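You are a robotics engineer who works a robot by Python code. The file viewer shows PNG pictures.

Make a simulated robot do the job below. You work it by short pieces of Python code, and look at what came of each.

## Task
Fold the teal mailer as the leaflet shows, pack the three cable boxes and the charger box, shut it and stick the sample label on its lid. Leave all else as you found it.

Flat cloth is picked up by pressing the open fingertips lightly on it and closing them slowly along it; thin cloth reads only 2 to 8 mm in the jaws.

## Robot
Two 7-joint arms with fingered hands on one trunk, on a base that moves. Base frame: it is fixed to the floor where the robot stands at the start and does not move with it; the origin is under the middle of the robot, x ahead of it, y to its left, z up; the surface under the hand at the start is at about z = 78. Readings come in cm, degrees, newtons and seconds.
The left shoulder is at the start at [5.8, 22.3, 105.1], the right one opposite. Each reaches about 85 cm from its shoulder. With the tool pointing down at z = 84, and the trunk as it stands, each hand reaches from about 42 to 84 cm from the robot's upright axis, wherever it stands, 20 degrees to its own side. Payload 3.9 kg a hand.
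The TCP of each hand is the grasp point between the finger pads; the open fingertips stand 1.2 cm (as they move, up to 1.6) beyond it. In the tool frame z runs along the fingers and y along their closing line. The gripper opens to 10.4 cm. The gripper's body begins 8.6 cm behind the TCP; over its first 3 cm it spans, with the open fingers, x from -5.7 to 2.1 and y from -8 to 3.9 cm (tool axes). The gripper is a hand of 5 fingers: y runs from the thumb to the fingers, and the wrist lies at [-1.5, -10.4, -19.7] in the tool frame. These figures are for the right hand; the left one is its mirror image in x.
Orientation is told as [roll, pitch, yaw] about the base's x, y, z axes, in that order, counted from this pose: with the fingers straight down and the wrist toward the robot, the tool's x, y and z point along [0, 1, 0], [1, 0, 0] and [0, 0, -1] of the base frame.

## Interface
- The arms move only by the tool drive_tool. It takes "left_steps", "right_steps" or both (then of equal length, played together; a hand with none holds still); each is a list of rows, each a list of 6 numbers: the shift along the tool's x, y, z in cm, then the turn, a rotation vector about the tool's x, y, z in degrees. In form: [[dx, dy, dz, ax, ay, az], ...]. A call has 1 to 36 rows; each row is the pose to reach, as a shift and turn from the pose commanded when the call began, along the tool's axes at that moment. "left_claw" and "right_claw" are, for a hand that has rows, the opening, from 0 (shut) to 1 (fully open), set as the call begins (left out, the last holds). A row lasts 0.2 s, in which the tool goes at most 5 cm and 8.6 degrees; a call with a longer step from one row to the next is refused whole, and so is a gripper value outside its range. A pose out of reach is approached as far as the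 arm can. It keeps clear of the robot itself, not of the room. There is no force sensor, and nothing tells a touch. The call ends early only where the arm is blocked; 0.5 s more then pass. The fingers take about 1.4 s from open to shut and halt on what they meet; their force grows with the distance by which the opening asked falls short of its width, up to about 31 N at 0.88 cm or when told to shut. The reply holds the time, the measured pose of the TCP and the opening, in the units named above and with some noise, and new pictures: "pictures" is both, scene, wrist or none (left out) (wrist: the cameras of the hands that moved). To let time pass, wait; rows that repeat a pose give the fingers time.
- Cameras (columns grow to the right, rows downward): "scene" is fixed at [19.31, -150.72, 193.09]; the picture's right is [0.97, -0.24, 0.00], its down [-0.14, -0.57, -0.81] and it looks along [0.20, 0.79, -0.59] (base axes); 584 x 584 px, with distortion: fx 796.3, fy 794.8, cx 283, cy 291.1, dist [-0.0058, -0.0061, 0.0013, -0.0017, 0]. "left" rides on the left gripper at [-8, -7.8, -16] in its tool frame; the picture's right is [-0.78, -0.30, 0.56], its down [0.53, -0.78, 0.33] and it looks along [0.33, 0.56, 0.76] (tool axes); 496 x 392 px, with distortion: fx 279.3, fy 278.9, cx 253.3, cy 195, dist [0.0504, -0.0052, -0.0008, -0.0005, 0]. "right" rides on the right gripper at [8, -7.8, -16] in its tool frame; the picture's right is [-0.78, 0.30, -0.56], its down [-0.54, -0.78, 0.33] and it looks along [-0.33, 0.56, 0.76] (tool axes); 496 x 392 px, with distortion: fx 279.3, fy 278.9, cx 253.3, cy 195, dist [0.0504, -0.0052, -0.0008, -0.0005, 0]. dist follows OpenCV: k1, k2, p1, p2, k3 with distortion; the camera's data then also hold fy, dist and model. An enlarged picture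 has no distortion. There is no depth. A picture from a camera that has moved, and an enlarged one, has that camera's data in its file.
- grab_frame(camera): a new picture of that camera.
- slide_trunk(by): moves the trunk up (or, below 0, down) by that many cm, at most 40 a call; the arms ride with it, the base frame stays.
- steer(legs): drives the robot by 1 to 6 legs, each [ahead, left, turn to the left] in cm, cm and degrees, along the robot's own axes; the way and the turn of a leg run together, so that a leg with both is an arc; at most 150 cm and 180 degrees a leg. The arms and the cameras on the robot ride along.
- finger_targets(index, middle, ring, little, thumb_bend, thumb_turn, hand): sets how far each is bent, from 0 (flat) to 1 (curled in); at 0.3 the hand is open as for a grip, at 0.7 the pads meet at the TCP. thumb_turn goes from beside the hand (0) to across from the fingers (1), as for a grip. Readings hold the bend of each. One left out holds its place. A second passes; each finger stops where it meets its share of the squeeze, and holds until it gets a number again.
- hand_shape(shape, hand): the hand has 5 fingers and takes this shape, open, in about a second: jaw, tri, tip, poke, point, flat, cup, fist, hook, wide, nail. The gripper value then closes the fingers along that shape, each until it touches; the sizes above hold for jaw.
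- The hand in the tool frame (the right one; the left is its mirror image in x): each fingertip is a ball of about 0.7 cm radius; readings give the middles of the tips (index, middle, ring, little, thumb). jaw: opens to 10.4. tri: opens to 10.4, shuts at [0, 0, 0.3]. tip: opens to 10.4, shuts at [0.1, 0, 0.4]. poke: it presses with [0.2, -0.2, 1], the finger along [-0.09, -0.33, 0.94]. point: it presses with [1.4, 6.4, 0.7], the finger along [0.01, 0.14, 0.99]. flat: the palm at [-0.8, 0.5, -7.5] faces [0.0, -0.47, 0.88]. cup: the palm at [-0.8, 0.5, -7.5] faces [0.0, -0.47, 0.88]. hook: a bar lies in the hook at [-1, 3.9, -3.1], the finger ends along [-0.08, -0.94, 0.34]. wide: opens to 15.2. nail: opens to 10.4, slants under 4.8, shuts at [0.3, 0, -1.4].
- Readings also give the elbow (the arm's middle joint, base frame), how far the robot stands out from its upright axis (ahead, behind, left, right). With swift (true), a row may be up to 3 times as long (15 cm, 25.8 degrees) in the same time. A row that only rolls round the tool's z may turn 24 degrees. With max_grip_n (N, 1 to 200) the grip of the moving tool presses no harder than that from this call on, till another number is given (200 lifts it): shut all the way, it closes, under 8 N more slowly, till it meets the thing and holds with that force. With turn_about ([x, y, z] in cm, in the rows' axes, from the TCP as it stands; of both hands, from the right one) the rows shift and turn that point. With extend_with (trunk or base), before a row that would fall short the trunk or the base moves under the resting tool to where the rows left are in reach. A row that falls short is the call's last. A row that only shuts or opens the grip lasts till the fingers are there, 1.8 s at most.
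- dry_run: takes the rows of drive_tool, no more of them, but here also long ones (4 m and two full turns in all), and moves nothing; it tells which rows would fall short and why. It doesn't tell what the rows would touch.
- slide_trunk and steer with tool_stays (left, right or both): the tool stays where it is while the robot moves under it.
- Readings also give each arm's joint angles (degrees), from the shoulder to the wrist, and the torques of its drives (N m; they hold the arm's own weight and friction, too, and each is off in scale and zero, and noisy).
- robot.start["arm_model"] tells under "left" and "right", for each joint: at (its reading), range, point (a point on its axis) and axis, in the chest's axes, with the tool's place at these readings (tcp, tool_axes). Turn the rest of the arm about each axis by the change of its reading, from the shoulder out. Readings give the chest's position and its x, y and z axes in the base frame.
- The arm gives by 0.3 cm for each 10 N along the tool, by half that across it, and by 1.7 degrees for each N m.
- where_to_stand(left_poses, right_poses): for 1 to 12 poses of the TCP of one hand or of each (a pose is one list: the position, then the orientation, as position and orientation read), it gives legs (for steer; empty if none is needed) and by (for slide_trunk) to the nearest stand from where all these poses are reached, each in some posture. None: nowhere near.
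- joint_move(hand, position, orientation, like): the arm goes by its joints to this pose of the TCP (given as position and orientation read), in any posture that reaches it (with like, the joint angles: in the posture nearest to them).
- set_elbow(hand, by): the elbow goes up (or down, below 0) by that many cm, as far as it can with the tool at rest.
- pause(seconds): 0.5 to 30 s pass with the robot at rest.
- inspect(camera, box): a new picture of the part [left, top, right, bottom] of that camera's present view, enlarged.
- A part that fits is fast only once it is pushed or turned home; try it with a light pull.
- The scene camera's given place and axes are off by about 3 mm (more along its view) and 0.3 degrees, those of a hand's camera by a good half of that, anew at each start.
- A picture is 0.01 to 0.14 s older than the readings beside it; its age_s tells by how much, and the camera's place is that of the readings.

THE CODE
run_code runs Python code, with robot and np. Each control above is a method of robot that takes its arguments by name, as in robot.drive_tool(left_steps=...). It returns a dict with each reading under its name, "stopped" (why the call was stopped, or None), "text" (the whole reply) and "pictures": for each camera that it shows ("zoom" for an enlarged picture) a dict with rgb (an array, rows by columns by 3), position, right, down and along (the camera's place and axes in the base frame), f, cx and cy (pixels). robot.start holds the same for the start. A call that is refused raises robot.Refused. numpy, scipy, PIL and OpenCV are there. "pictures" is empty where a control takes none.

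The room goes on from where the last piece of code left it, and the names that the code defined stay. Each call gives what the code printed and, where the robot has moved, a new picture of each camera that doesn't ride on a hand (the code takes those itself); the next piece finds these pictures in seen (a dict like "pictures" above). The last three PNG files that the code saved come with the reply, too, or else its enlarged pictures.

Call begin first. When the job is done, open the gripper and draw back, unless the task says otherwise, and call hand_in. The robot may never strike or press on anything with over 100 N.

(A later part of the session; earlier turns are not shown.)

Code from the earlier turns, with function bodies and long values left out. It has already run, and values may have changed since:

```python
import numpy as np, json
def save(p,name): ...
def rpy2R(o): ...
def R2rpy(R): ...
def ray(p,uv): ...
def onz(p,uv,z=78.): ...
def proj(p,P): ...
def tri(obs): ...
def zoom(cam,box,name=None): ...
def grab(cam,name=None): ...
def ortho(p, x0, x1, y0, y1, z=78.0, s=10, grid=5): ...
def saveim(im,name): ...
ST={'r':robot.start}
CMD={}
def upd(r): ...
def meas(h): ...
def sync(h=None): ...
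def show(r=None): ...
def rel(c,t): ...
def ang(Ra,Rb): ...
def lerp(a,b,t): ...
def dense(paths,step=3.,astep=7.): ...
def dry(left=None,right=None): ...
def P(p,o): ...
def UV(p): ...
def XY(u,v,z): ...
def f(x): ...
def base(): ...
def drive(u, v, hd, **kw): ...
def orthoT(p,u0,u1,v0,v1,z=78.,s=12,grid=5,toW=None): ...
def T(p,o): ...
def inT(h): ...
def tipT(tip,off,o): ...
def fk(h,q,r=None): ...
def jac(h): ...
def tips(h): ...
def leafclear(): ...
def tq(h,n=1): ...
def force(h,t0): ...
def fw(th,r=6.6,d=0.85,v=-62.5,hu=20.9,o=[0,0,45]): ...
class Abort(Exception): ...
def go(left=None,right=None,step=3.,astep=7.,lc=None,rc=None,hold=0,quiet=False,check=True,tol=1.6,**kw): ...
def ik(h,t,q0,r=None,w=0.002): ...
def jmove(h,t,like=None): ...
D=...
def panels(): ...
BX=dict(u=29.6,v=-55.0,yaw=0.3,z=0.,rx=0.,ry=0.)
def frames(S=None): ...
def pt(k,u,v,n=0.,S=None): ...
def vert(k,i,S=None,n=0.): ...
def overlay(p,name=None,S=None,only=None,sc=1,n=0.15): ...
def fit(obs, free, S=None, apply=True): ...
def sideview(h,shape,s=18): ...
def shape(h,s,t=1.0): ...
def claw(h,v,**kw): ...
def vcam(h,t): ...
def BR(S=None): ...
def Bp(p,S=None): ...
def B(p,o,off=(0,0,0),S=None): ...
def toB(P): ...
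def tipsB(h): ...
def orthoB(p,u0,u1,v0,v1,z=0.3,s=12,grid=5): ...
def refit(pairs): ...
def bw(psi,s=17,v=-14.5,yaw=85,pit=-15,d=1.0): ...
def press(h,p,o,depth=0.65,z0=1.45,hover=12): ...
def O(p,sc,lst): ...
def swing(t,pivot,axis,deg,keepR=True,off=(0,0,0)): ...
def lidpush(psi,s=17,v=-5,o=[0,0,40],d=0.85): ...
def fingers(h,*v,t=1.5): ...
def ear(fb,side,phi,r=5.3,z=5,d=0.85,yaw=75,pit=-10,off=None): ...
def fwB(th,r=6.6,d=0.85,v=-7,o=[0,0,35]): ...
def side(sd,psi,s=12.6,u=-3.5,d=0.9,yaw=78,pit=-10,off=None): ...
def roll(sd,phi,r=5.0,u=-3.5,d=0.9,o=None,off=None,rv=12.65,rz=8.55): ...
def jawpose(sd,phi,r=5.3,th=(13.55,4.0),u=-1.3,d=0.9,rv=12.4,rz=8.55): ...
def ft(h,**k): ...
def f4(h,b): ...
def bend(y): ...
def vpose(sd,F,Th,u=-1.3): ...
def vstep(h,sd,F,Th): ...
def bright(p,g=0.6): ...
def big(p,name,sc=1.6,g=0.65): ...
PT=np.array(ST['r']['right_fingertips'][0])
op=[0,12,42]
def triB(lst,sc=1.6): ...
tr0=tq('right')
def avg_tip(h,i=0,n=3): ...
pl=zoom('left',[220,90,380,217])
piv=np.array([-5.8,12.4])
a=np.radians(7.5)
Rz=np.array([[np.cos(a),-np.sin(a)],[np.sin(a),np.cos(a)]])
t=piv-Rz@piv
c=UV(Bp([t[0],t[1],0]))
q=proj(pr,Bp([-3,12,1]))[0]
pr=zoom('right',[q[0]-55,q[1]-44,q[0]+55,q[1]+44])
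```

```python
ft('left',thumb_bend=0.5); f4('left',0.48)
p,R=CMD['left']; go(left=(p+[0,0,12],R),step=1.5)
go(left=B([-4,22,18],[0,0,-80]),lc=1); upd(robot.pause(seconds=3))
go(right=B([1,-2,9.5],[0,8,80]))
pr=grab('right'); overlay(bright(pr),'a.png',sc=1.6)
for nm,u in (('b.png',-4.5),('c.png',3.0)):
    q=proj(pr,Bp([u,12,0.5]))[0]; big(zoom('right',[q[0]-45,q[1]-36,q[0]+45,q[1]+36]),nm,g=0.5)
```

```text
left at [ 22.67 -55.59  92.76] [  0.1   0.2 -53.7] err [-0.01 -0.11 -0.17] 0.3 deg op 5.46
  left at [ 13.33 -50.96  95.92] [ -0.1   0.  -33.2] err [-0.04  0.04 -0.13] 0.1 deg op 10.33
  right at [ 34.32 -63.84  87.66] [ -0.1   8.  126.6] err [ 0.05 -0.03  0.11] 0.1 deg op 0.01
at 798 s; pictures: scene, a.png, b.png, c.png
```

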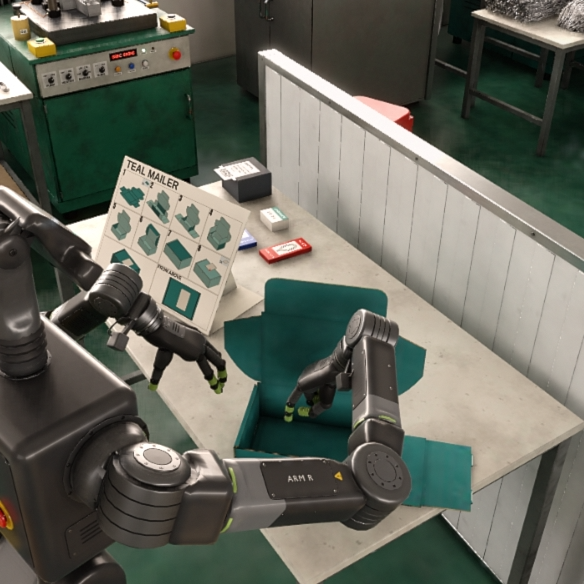

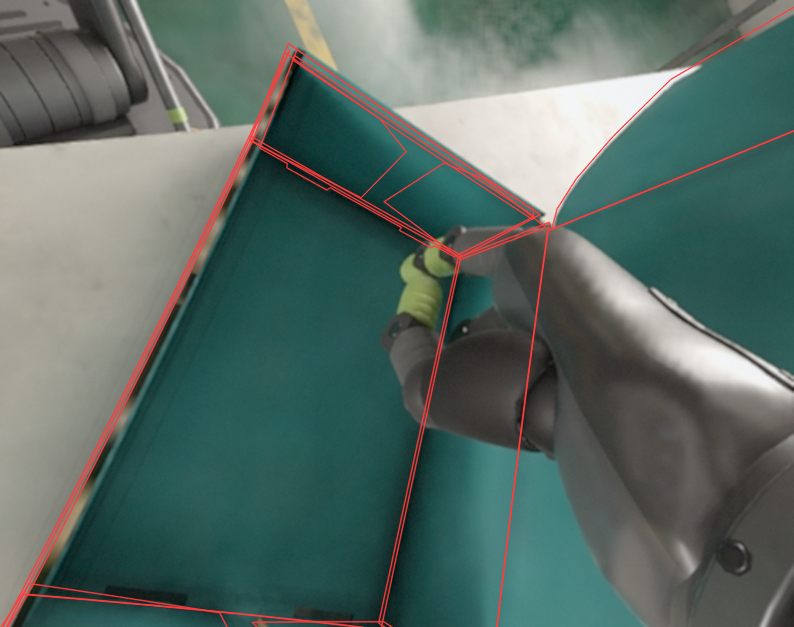

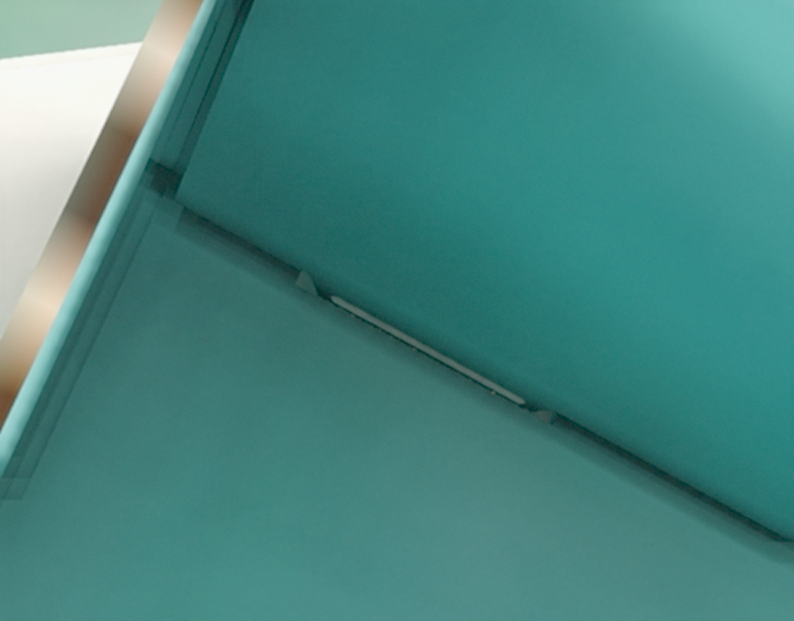

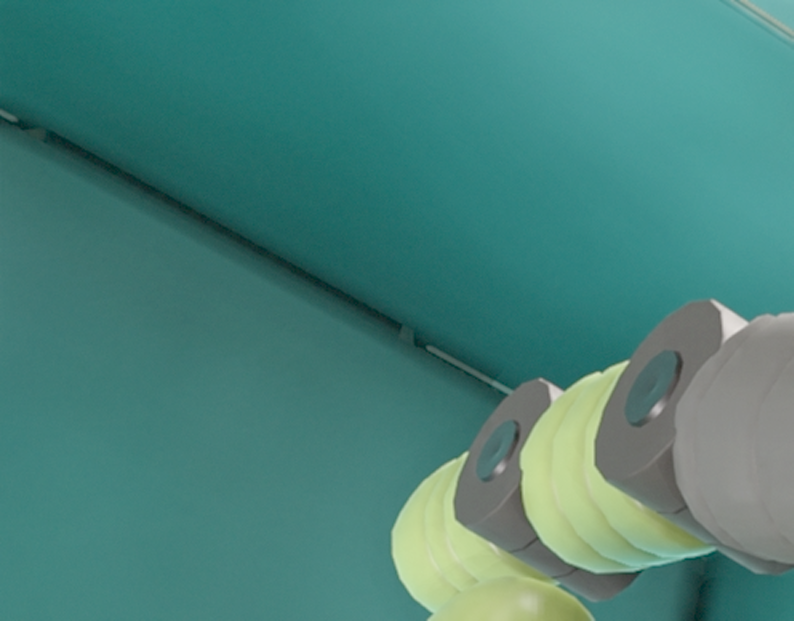

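```python
go(right=[B([-3,-4,14],[0,0,70]),B([-9,-8,16],[0,0,20])],step=3)
shape('right','jaw'); claw('right',0.55)
go(left=T([22,-36,104],[0,0,-45]))
drive(-19,-62,18,tool_stays='both'); r=upd(robot.slide_trunk(by=4,tool_stays='both')); sync(); show(); print(r['stands out'],leafclear())
pr=grab('right'); overlay(bright(pr),'a.png',sc=1.6); saveim(orthoB(bright(pr),-14,14,-24,24,8.4,18,2),'b.png'); pz=zoom('scene',[200,270,500,570]); overlay(pz,'c.png',sc=1.5)
S1=dict(BX,u=31.5,v=-64,yaw=-7); Sm=dict(BX,u=32.5,v=-64,yaw=20); o=[0,0,0]
pp=[B([-8.65,-2.5,14],o),B([-8.65,-2.5,4.5],o),B([-8.65,-2.5,4.7],o,S=Sm),B([-8.65,-2.5,4.6],o,S=S1),B([-8.65,-2.5,14],o,S=S1)]
print(dry(right=pp)[:300])
```

```text
right at [ 31.72 -75.25  94.09] [ 0.1 -0.1 66.6] err [-0.07 -0.05  0.04] 0.2 deg op 0.01
  left at [ 22.   -36.1  103.94] [ -0.3   0.1 -44.9] err [ 0.   -0.1  -0.06] 0.3 deg op 10.33
base UV [-18.57 -62.34] 17.9 None [57.4, 37.0, 56.2, 50.2]
t 811.0 stopped None base [1.61, -65.03, 17.9] trunk [-33.5, 5.7]
  left [32.16, -27.5, 103.86] [-0.4, 0.1, -27.0] op 10.33 jaw elb [-0.08, -15.21, 105.89] q [33.1, 52.4, -10.4, 119.3, 76.3, -90.7, -5.8]
  right [53.55, -61.69, 94.08] [-0.1, 0.0, 84.8] op 5.67 jaw elb [37.33, -97.24, 108.93] q [58.8, 39.4, -56.7, 91.1, 81.3, -67.3, -26.4]
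[57.4, 34.6, 56.1, 49.7] 28.506028108564035
every row is in reach
right fingertips at the last pose, as now bent (base frame): [[45.0, -54.0, 91.7], [45.4, -55.7, 91.7], [45.8, -57.2, 92.1], [46.2, -58.7, 93.3], [38.1, -56.0, 91.8]]
at 811 s; pictures: scene, a.png, b.png, c.png
```

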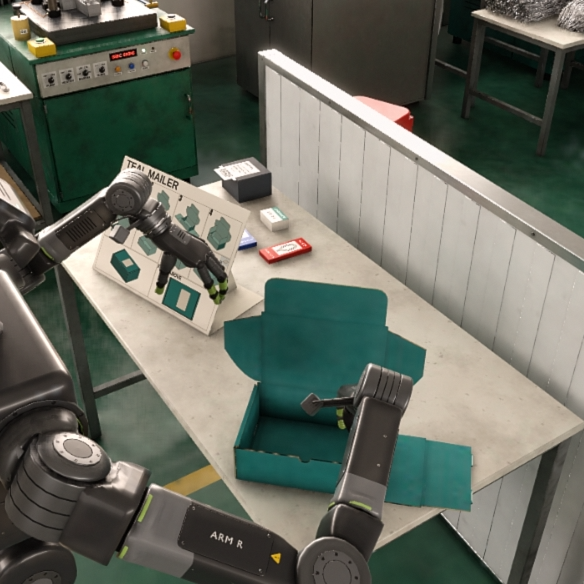

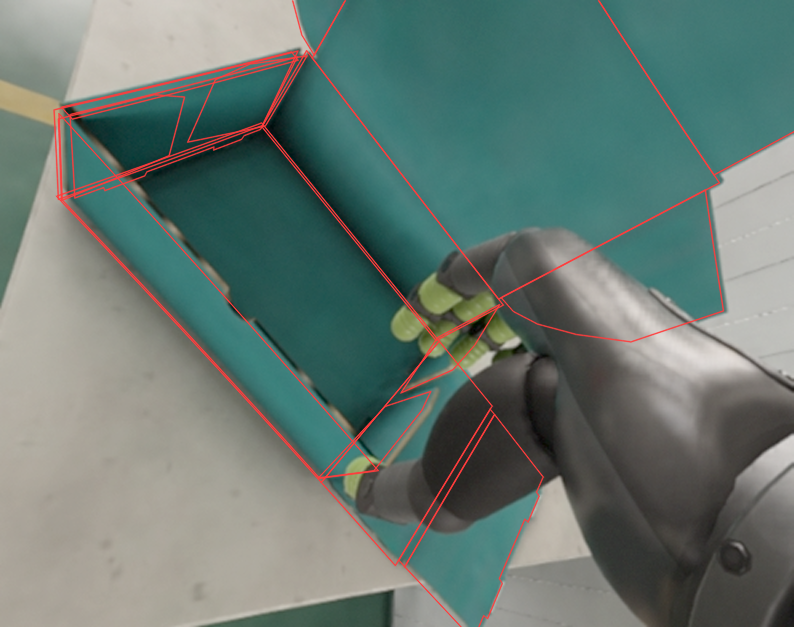

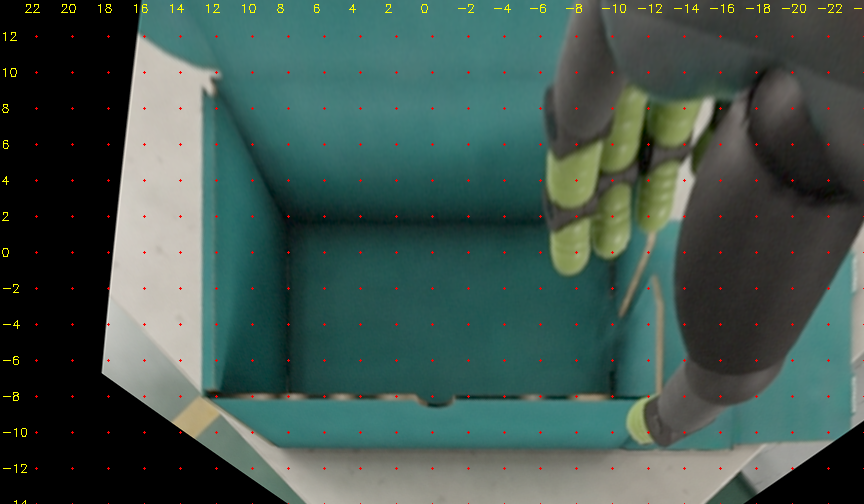

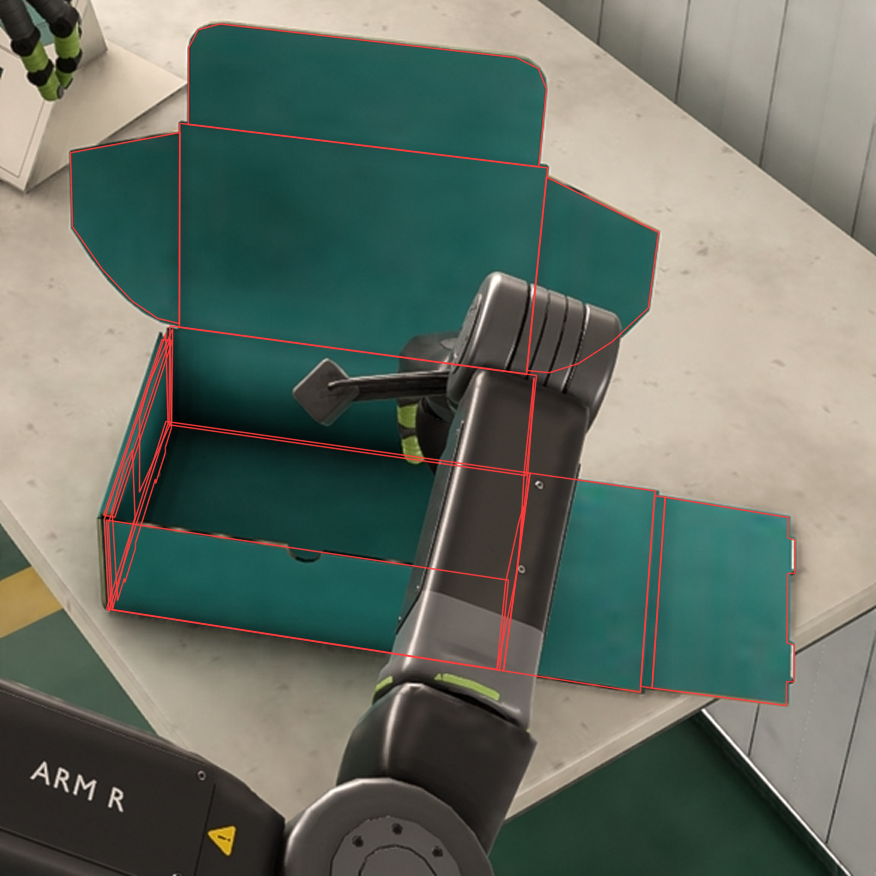

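```python
pp=[B([-8.5,-2.5,14],o),B([-8.5,-2.5,4.5],o),B([-8.5,-2.5,4.7],o,S=Sm),B([-8.5,-2.5,4.6],o,S=S1),B([-8.5,-2.5,14],o,S=S1)]
go(right=pp[0]); go(right=pp[1],step=2); claw('right',0,max_grip_n=25); print(ST['r']['right_opening'])
go(right=pp[2:4],step=0.8,astep=2.2)
BX.update(S1); claw('right',0.55); go(right=pp[4])
go(right=B([-6,-20,17],[0,0,45]))
pr=grab('right'); saveim(orthoB(bright(pr),-14,14,-34,16,0.3,18,2),'b.png')
pz=zoom('scene',[200,270,514,584]); overlay(pz,'c.png',sc=1.5); overlay(bright(pr),'a.png',sc=1.6);
```

```text
right at [ 28.02 -71.04  92.06] [-0.1 -0.1 46.5] err [-0.11  0.03  0.01] 0.3 deg op 5.67
  right at [ 28.13 -71.04  82.69] [-0.1 -0.1 46.5] err [0.01 0.03 0.14] 0.3 deg op 5.67
0.04
  right at [ 22.59 -65.34  82.73] [ 0.2 -0.1 -7. ] err [-0.16  0.11  0.08] 0.2 deg op 0.04
  right at [ 22.74 -65.53  92.11] [ 0.2 -0.1 -7. ] err [-0.01 -0.08  0.06] 0.2 deg op 5.5
  right at [ 23.1  -83.33  95.03] [-0.3 -0.1 37.6] err [-0.01 -0.21 -0.02] 0.5 deg op 5.5
at 828 s; pictures: scene, b.png, c.png, a.png
```

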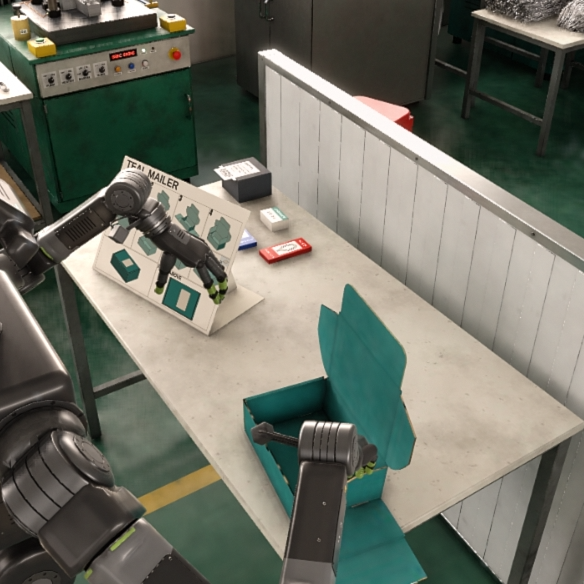

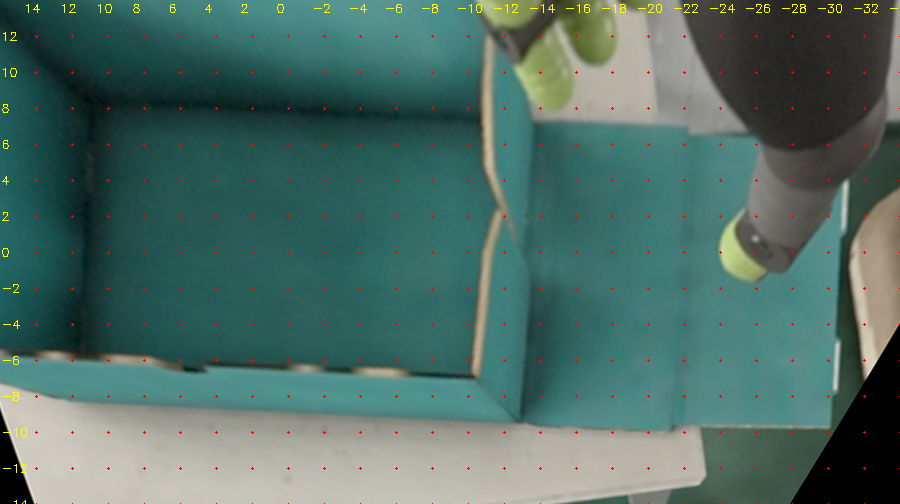

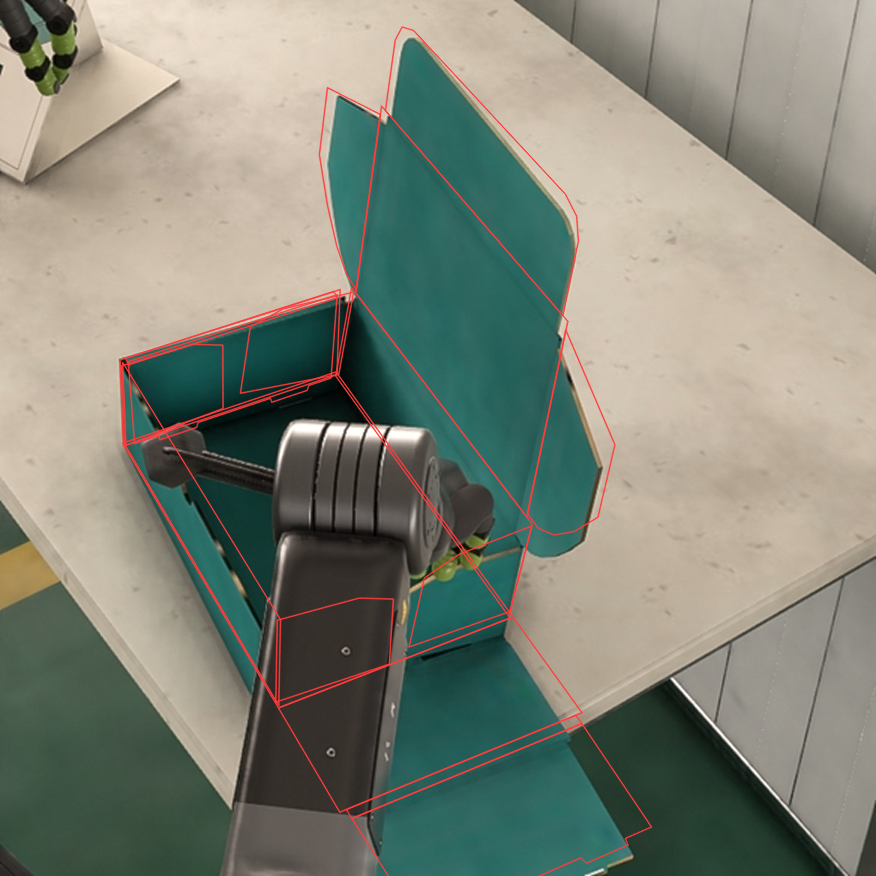

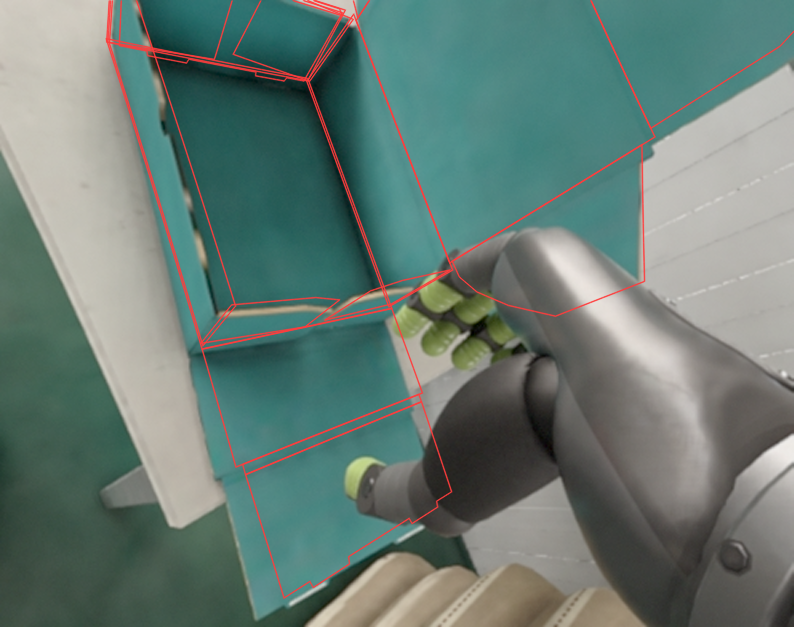

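```python
refit([((8.55,-21.05),(6.9,-22.2)),((-8.55,-21.05),(-9.94,-21.4)),((-7.85,-29.85),(-9.78,-30.1)),((-8.55,-12.65),(-9.4,-12.95))])
go(right=B([-2,-30,17],[0,0,65]))
drive(-14.5,-63,18,tool_stays='both'); r=upd(robot.slide_trunk(by=-8,tool_stays='both')); sync(); show(); print(r['stands out'],leafclear())
shape('right','point'); IDX=fingers('right',0,1,1,1,1,0.5)[0]
shape('left','jaw')
t0=press('left',[-1.5,4.0],[0,0,-90],depth=0.9,hover=13); print(leafclear())
ob=[0,-15,103]
pp=[B([10,-24,12],[0,-15,90],IDX),B([11.8,-22,5.5],ob,IDX),B([11.5,-9.5,5.5],ob,IDX),B([9.3,-9.5,5.5],ob,IDX)]
print(dry(right=pp)[:300]); overlay(bright(grab('left')),'a.png',sc=1.6);
```

```text
box 31.126647307405726 -64.73423768901891 -10.199120391448051 res [ 0.18 -0.07 -0.05  0.09 -0.   -0.04 -0.12  0.02]
  right at [ 23.76 -93.95  95.06] [ 0.1 -0.4 54.6] err [-0.09 -0.04  0.01] 0.5 deg op 5.5
base UV [-15.02 -62.82] 17.8 None [45.5, 34.5, 57.9, 61.2]
t 833.0 stopped None base [5.09, -64.4, 17.8] trunk [-25.5, 13.7]
  left [31.83, -27.6, 104.16] [-0.3, 0.1, -26.9] op 10.33 jaw elb [4.33, -12.09, 102.45] q [43.8, 59.3, -4.1, 126.6, 90.1, -98.5, 4.1]
  right [51.44, -82.14, 95.03] [0.0, -0.4, 72.6] op 5.5 jaw elb [29.12, -114.01, 109.34] q [29.7, 80.6, -18.5, 118.9, 100.8, -66.3, -24.4]
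[45.3, 39.1, 58.4, 61.7] 28.629892500540105
[[1.16, 9.87, -2.81], [-1.08, -0.72, -5.8], [-2.46, -1.04, -6.28], [-3.79, -1.01, -6.66], [2.22, 3.63, -3.48]]
left press [ 1.03  0.71 13.82] 
 [[-1.78 -1.85  0.9 ]
 [-0.06 -2.02  1.12]
 [ 1.67 -2.05  1.36]
 [ 3.18 -1.8   3.31]
 [-1.17  9.8   0.87]]
27.40156585098002
right hand would fall short: row 2 (row 2: the arm is stretched; short by 0.7 cm and 1.0 degrees; another posture of the arm reaches the last pose; with extend_with the robot looks for a place from which the rows are in reach)
right fingertips at the last pose, as now bent (base frame): [[60.2, -60.
at 847 s; pictures: scene, a.png
```

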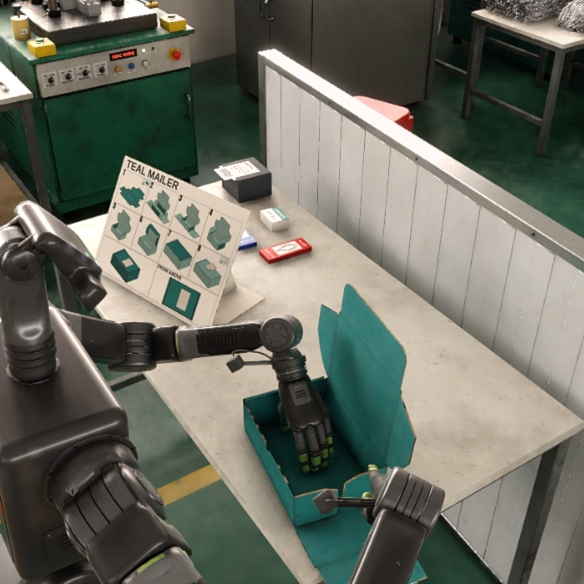

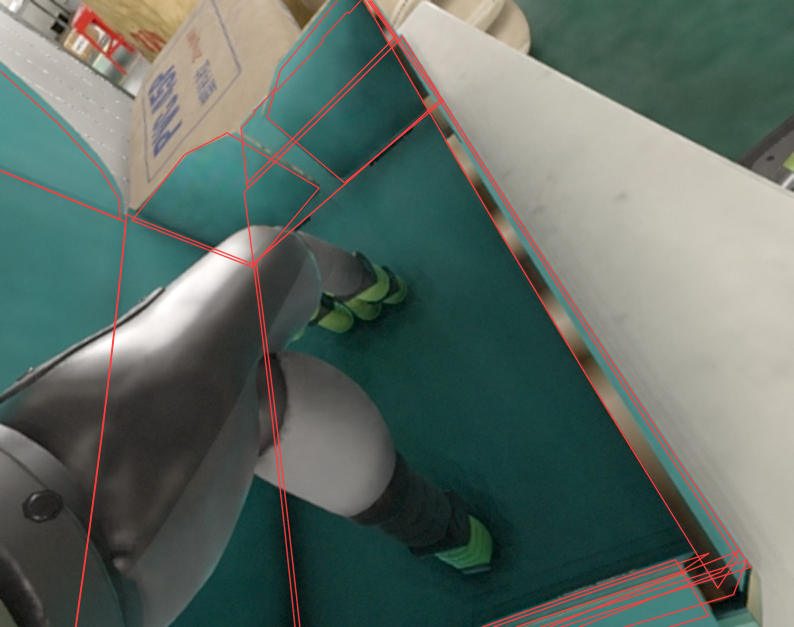

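```python
ob=[0,-15,92]
pp=[B([6,-26,11],[0,-15,80],IDX),B([11.5,-19,5.5],ob,IDX),B([11.3,-10.3,5.5],ob,IDX),B([9.2,-10.3,5.5],ob,IDX)]
print(dry(right=pp)[:200])
go(right=pp[:2],step=2.5); go(right=pp[2],step=1.5); tr0=tq('right')
for u in (10.2,9.8,9.4,9.1):
    go(right=B([u,-10.3,5.5],ob,IDX),step=0.3,quiet=True); print(u,tipsB('right')[0],force('right',tr0))
BX['B']=90; overlay(bright(grab('right')),'a.png',sc=1.6)
go(right=[B([11,-10.3,5.5],ob,IDX),B([11,-19,5.5],ob,IDX)],step=1.2); upd(robot.pause(seconds=1))
overlay(bright(grab('right')),'b.png',sc=1.6); pz=zoom('scene',[200,270,514,584]); overlay(pz,'c.png',sc=1.5);
```

```text
every row is in reach
right fingertips at the last pose, as now bent (base frame): [[60.3, -60.8, 83.5], [64.3, -71.3, 83.8], [65.9, -71.4, 84.2], [67.1, -71.3, 84.6], [60.3, -67.1, 82.7]]
  right at [ 39.05 -94.4   78.39] [  0.1 -14.7  81.9] err [ 0.08 -0.05  0.11] 0.3 deg op 4.92
  right at [ 40.49 -85.82  78.34] [  0.1 -14.8  81.8] err [ 0.17 -0.07  0.06] 0.2 deg op 4.92
10.2 [ 10.38 -10.21   5.69] [-0.61  0.05  0.43]
9.8 [ 10.01 -10.3    5.54] [ 1.02  1.03 -0.57]
9.4 [  9.71 -10.17   5.44] [ 1.6  -0.43 -0.13]
9.1 [  9.34 -10.57   4.61] [2.09 0.37 0.86]
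  right at [ 38.77 -94.35  78.24] [  0.1 -14.9  81.7] err [ 0.29 -0.09 -0.04] 0.2 deg op 4.88
at 860 s; pictures: scene, a.png, b.png, c.png
```

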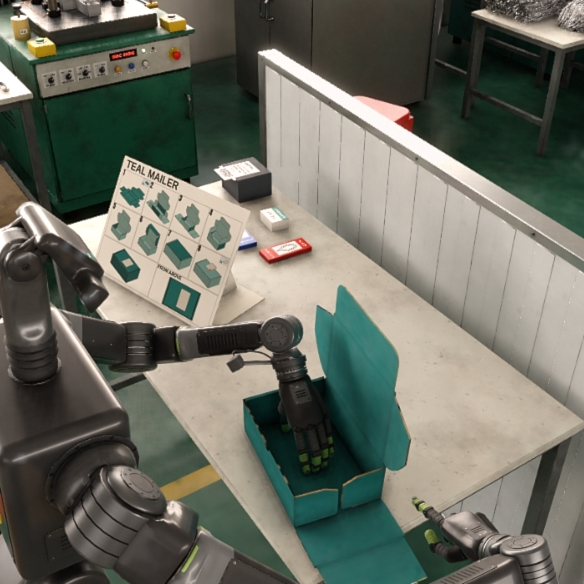

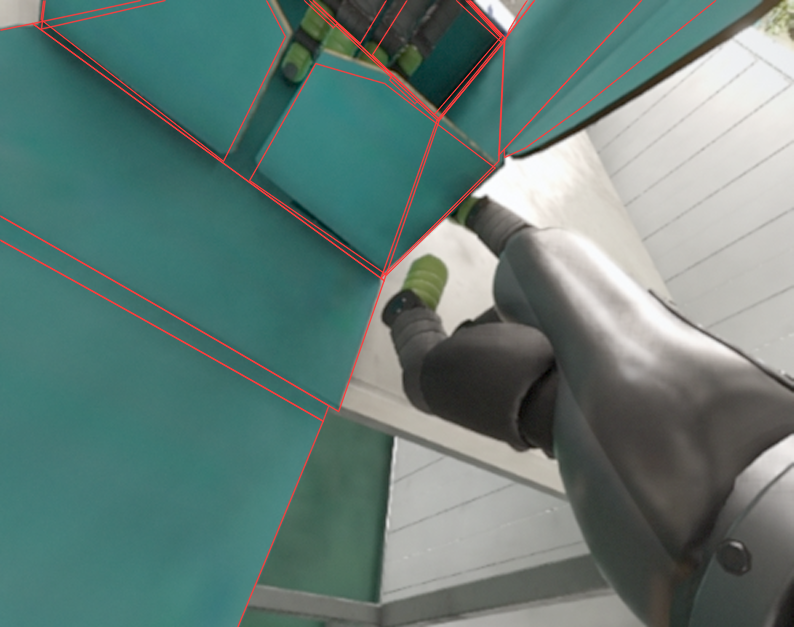

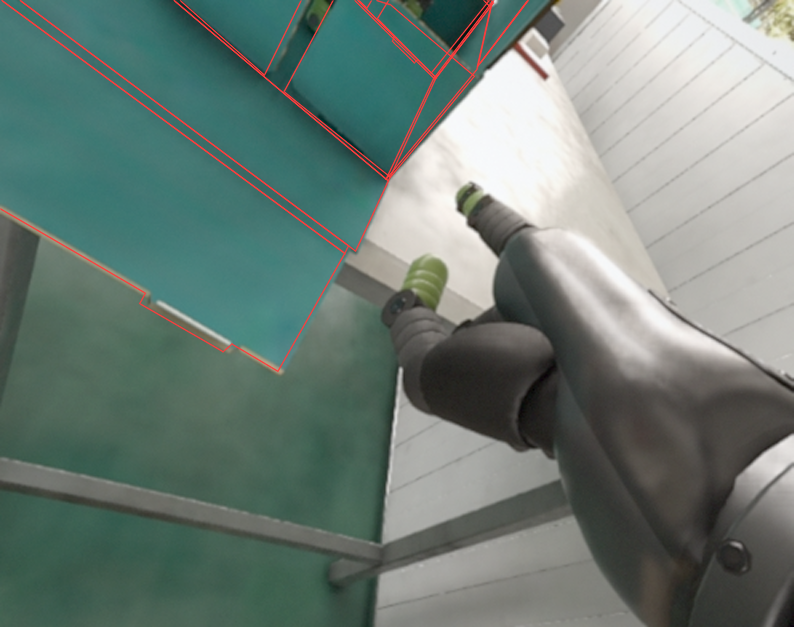

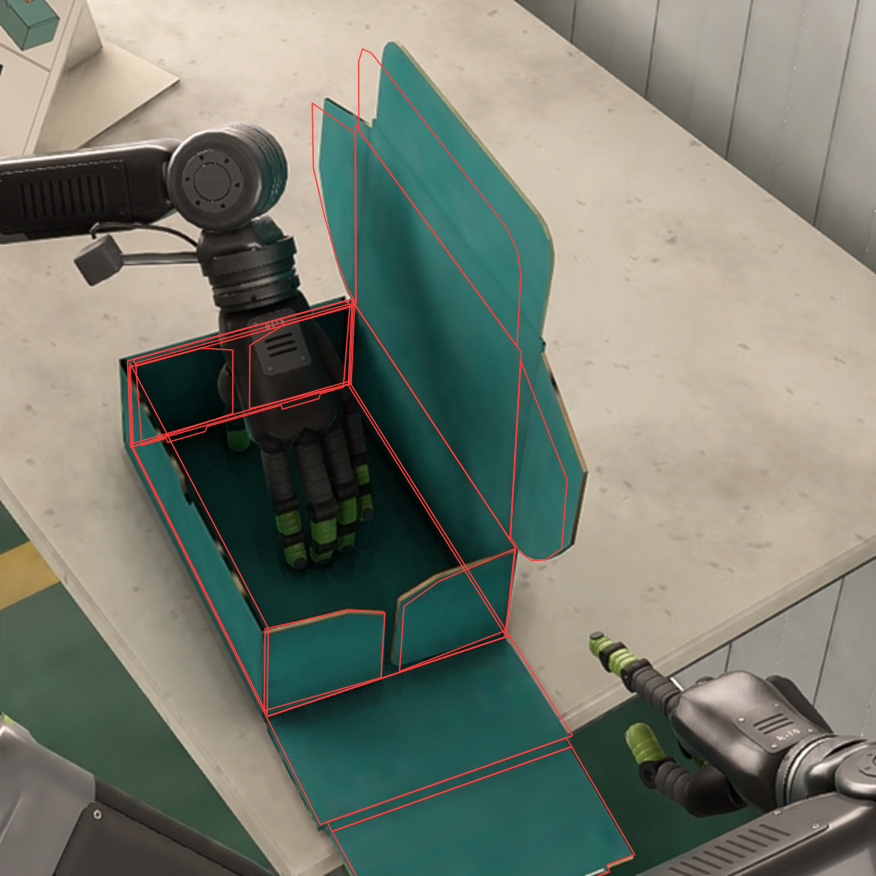

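```python
BX.update(B=88,lid=-3,eBR=91); IDX=fingers('right',0,1,1,1,1,0.5,t=0.5)[0]
or3=[0,-10,80]
pa=[B([8,-30,7],or3,IDX),B([-2,-33.5,6],or3,IDX),B([-2,-33.5,-4],or3,IDX),B([-2,-25.5,-4],or3,IDX)]
pb=[side(-1,a,u=-2,yaw=80,off=IDX) for a in (0,15,30,45,60,75,88)]
print(dry(right=pa+pb)[:200])
go(right=pa[:3],step=2.5); go(right=pa[3],step=1.5)
go(right=pb+[roll(-1,5,4.5,u=-2,o=or3,off=IDX)],step=1.0); print(force('left',t0))
BX.update(SR=88,TR=4,IR=4); pz=zoom('scene',[230,380,434,584]); overlay(pz,'a.png',sc=1.5)
go(right=[roll(-1,a,5.3,u=-2,o=or3,off=IDX) for a in (20,35,50,65)],step=0.7); print(force('left',t0))
BX.update(SR=90,TR=32,IR=32); pz=zoom('scene',[230,380,434,584]); overlay(pz,'b.png',sc=1.5); overlay(bright(grab('left')),'c.png',sc=1.6);
```

```text
[[1.16, 9.84, -2.76], [-1.08, -0.72, -5.8], [-2.46, -1.04, -6.28], [-3.79, -1.01, -6.66], [2.22, 3.63, -3.48]]
every row is in reach
right fingertips at the last pose, as now bent (base frame): [[49.6, -66.0, 90.8], [51.4, -76.9, 92.0], [52.9, -77.4, 92.5], [54.1, -77.5, 92.9], [48.4, -72.2, 90.5]]
  right at [  21.3  -106.27   69.77] [-0.2 -9.9 69.6] err [0.17 0.12 0.15] 0.3 deg op 4.91
  right at [ 22.7  -98.66  69.69] [-0.2 -9.8 69.6] err [ 0.15 -0.14  0.07] 0.4 deg op 4.91
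  right at [ 25.02 -86.35  86.84] [-0.2 -9.9 69.5] err [0.28 0.02 0.11] 0.4 deg op 4.57
[ 1.74 -0.6  13.92]
  right at [ 25.98 -81.43  85.38] [ -0.1 -10.2  69.8] err [0.37 0.09 0.15] 0.2 deg op 5.58
[ 0.77  0.2  14.16]
at 880 s; pictures: scene, a.png, b.png, c.png
```

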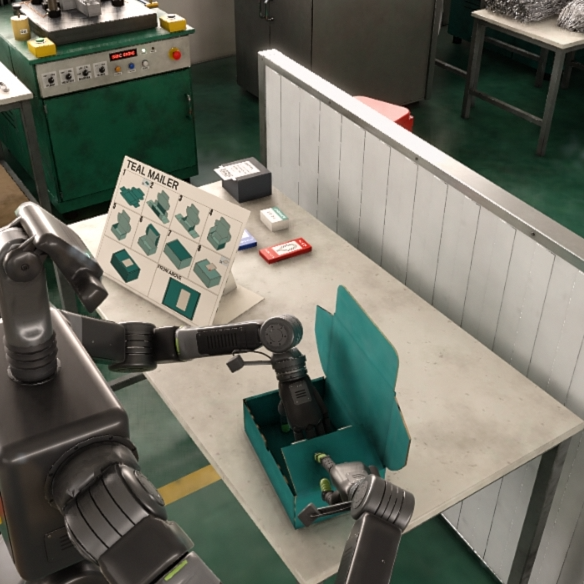

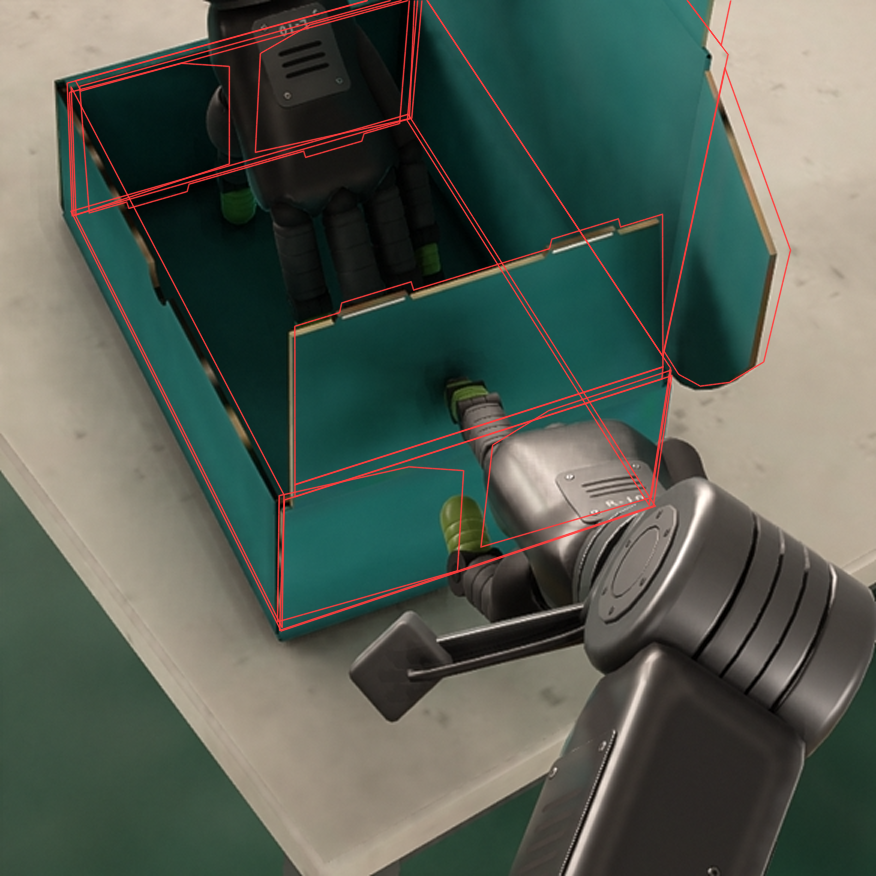

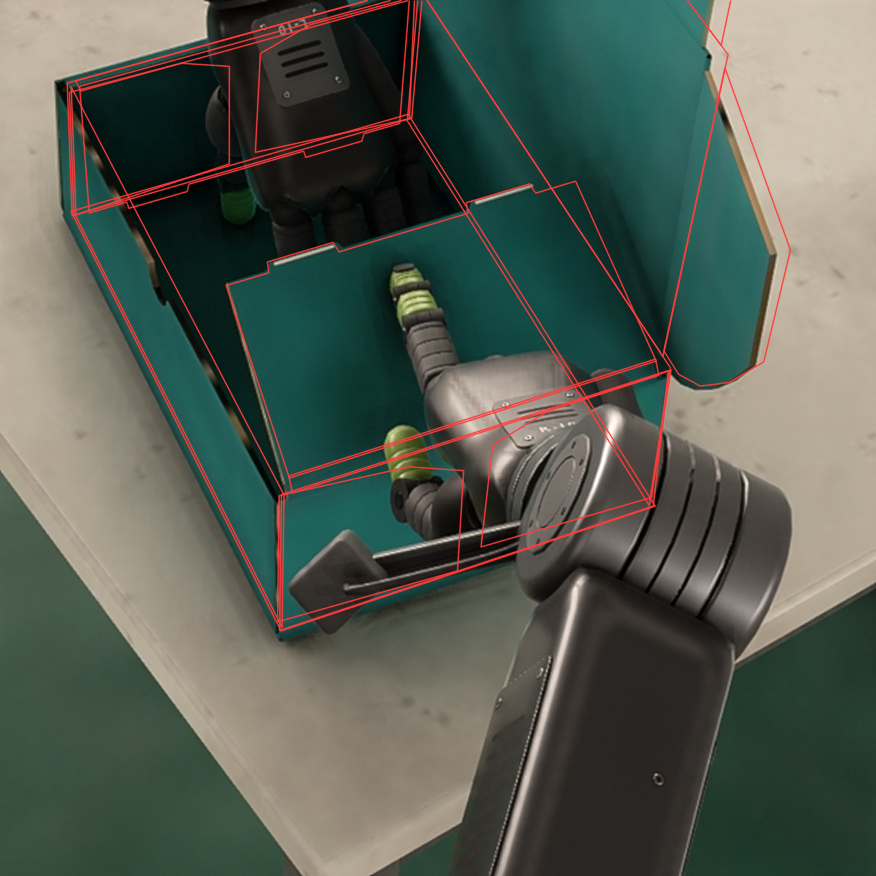

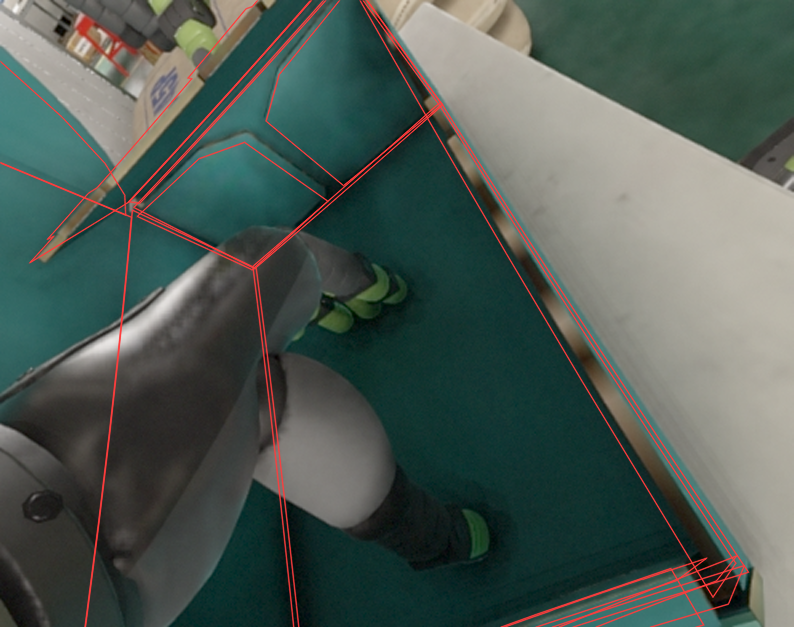

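```python
BX['lid']=-1
go(right=[roll(-1,a,5.3,u=-2,o=or3,off=IDX) for a in (40,15)]+[side(-1,a,s=13.5,u=-2,yaw=80,off=IDX) for a in (80,65,50)]+[B([-2,-27,11],or3,IDX)],step=1.3)
BX.update(SR=60,TR=15,IR=15)
shape('right','jaw'); claw('right',1); r=upd(robot.pause(seconds=1)); print(r['right_fingertips'],r['right_opening'])
pz=zoom('scene',[230,380,434,584]); overlay(pz,'a.png',sc=1.5)
MIDR=np.array([-1.1,5.9,0.4]); oj=[0,-22,90]
pa=[B([-0.5,-24,13.3],oj,MIDR),B([-0.5,-18.5,13.3],oj,MIDR),B([-0.5,-15,13.8],oj,MIDR)]+[roll(-1,a,5.5,u=-0.5,o=oj,off=MIDR) for a in (10,30,50,70,85,97)]
print(dry(right=pa+[vpose(-1,(6.9,7.6),(13.9,3.9))[0],vpose(-1,(11,2.5),(13.6,2.5))[0]])[:200])
go(right=pa[0]); go(right=pa[1:],step=0.8); print(force('left',t0),tipsB('right'))
BX.update(SR=88,TR=48,IR=48); pz=zoom('scene',[230,380,434,584]); overlay(pz,'b.png',sc=1.5); overlay(bright(grab('right')),'c.png',sc=1.6);
```

```text
right at [ 22.55 -99.97  84.54] [-0.1 -9.8 69.7] err [ 0.27  0.03 -0.08] 0.3 deg op 4.77
[[0.62, 5.83, 0.27], [-1.16, 5.91, 0.47], [-2.69, 5.85, -0.01], [-4.27, 5.43, -1.7], [0.03, -5.93, 0.16]] 10.36
every row is in reach
right fingertips at the last pose, as now bent (base frame): [[48.8, -58.6, 80.7], [50.5, -58.2, 80.6], [52.0, -58.0, 81.0], [53.6, -58.3, 82.7], [51.0, -70.1, 80.8]]
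  right at [ 24.51 -93.48  89.52] [ -0.1 -21.7  80.1] err [0.21 0.12 0.01] 0.4 deg op 10.36
  right at [ 27.64 -76.79  85.06] [ -0.1 -22.1  79.9] err [0.34 0.16 0.08] 0.1 deg op 10.34
[ 0.93 -0.94 14.29] [[ -1.92  -6.98   8.95]
 [ -0.22  -6.74   8.96]
 [  1.39  -7.06   9.22]
 [  2.97  -8.09  10.63]
 [ -1.31 -17.92   4.63]]
at 898 s; pictures: scene, a.png, b.png, c.png
```

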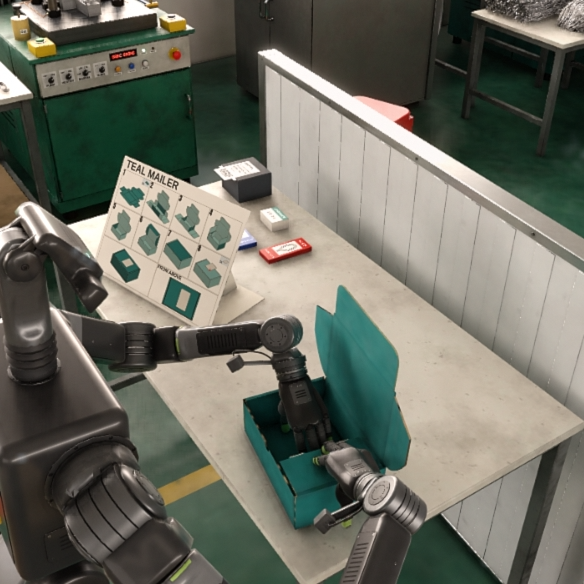

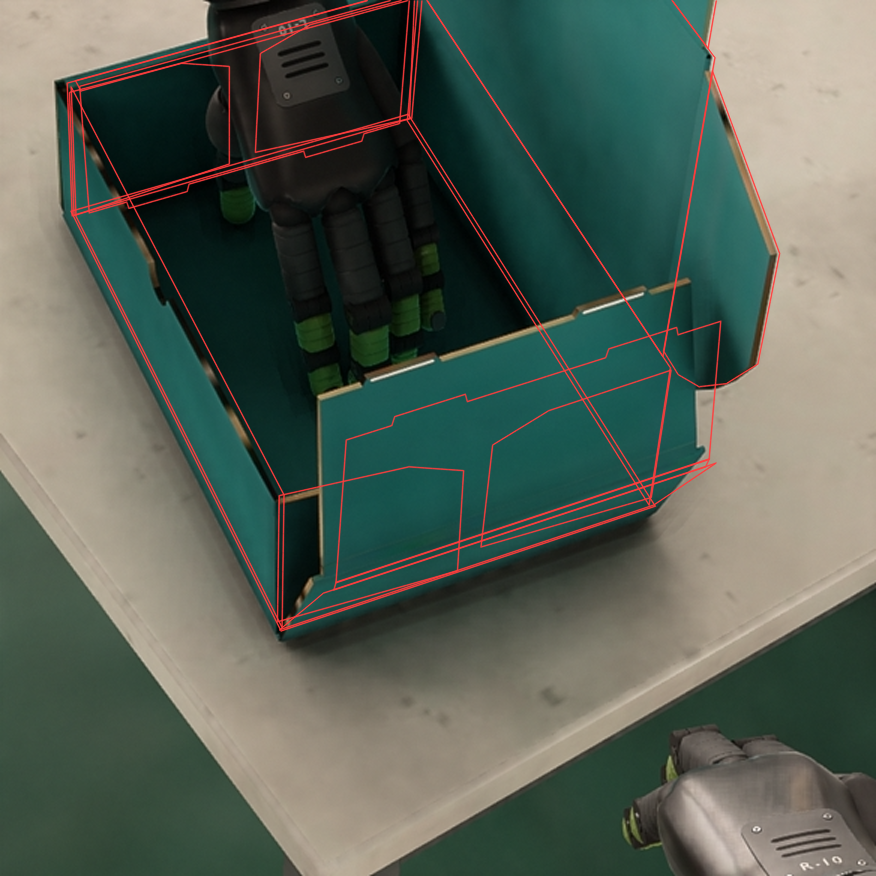

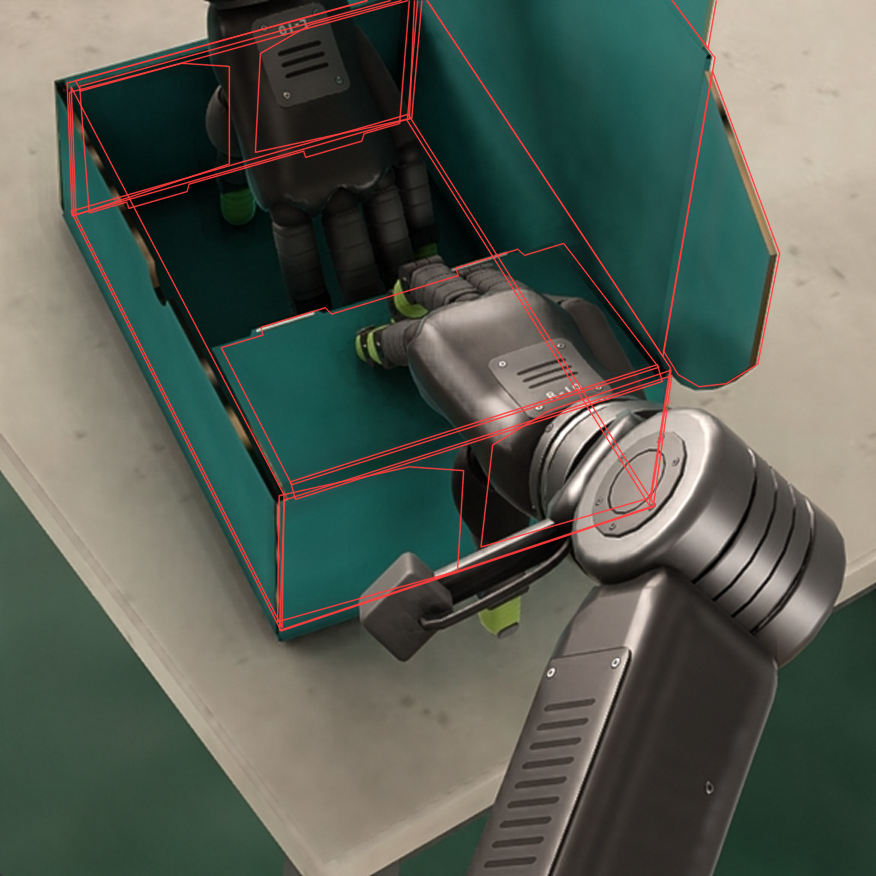

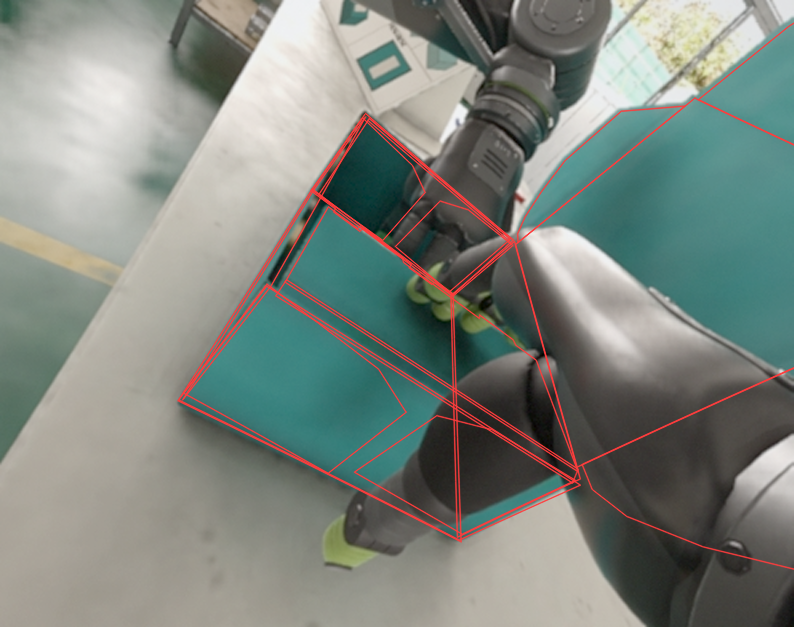

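```python
print(BX, D)
show()
pl=grab('left','l.png'); pr=grab('right','r.png'); ps=grab('scene','s.png')
```

```text
{'u': 31.126647307405726, 'v': -64.73423768901891, 'yaw': -10.199120391448051, 'z': 0.0, 'rx': 0.0, 'ry': 0.0, 'F': 90, 'B': 88, 'lid': -1, 'tuck': 0.0, 'eFL': 87, 'eBL': 87, 'SL': 90, 'TL': 90, 'IL': 90, 'WL': 0.0, 'eFR': 87, 'eBR': 91, 'SR': 88, 'TR': 48, 'IR': 48, 'WR': 5.776825251351916} {'a': 8.55, 'b': 12.65, 'hf': 8.2, 'hb': 8.4, 'bw': 12.4, 'ear': 7.9, 'lid': 16.4, 'lw': 11.75, 'tuck': 7.7, 'tw': 11.2, 'wing': 7.3, 'hs': 8.4, 'st': 0.7, 'hi': 8.1, 'ai': 8.1, 'zh': 78.2}
t 897.2 stopped None base [5.09, -64.4, 17.8] trunk [-25.5, 13.7]
  left [47.98, -48.24, 79.39] [0.6, -1.4, -82.1] op 9.31 jaw elb [20.08, -26.03, 92.14] q [48.0, 19.1, -45.6, 85.5, 75.1, -83.2, -55.6]
  right [50.02, -64.49, 85.06] [-0.1, -22.1, 97.9] op 10.34 jaw elb [33.92, -103.75, 94.83] q [32.4, 48.9, -33.3, 105.7, 100.8, -60.6, -53.8]
at 900 s; pictures: l.png, r.png, s.png
```

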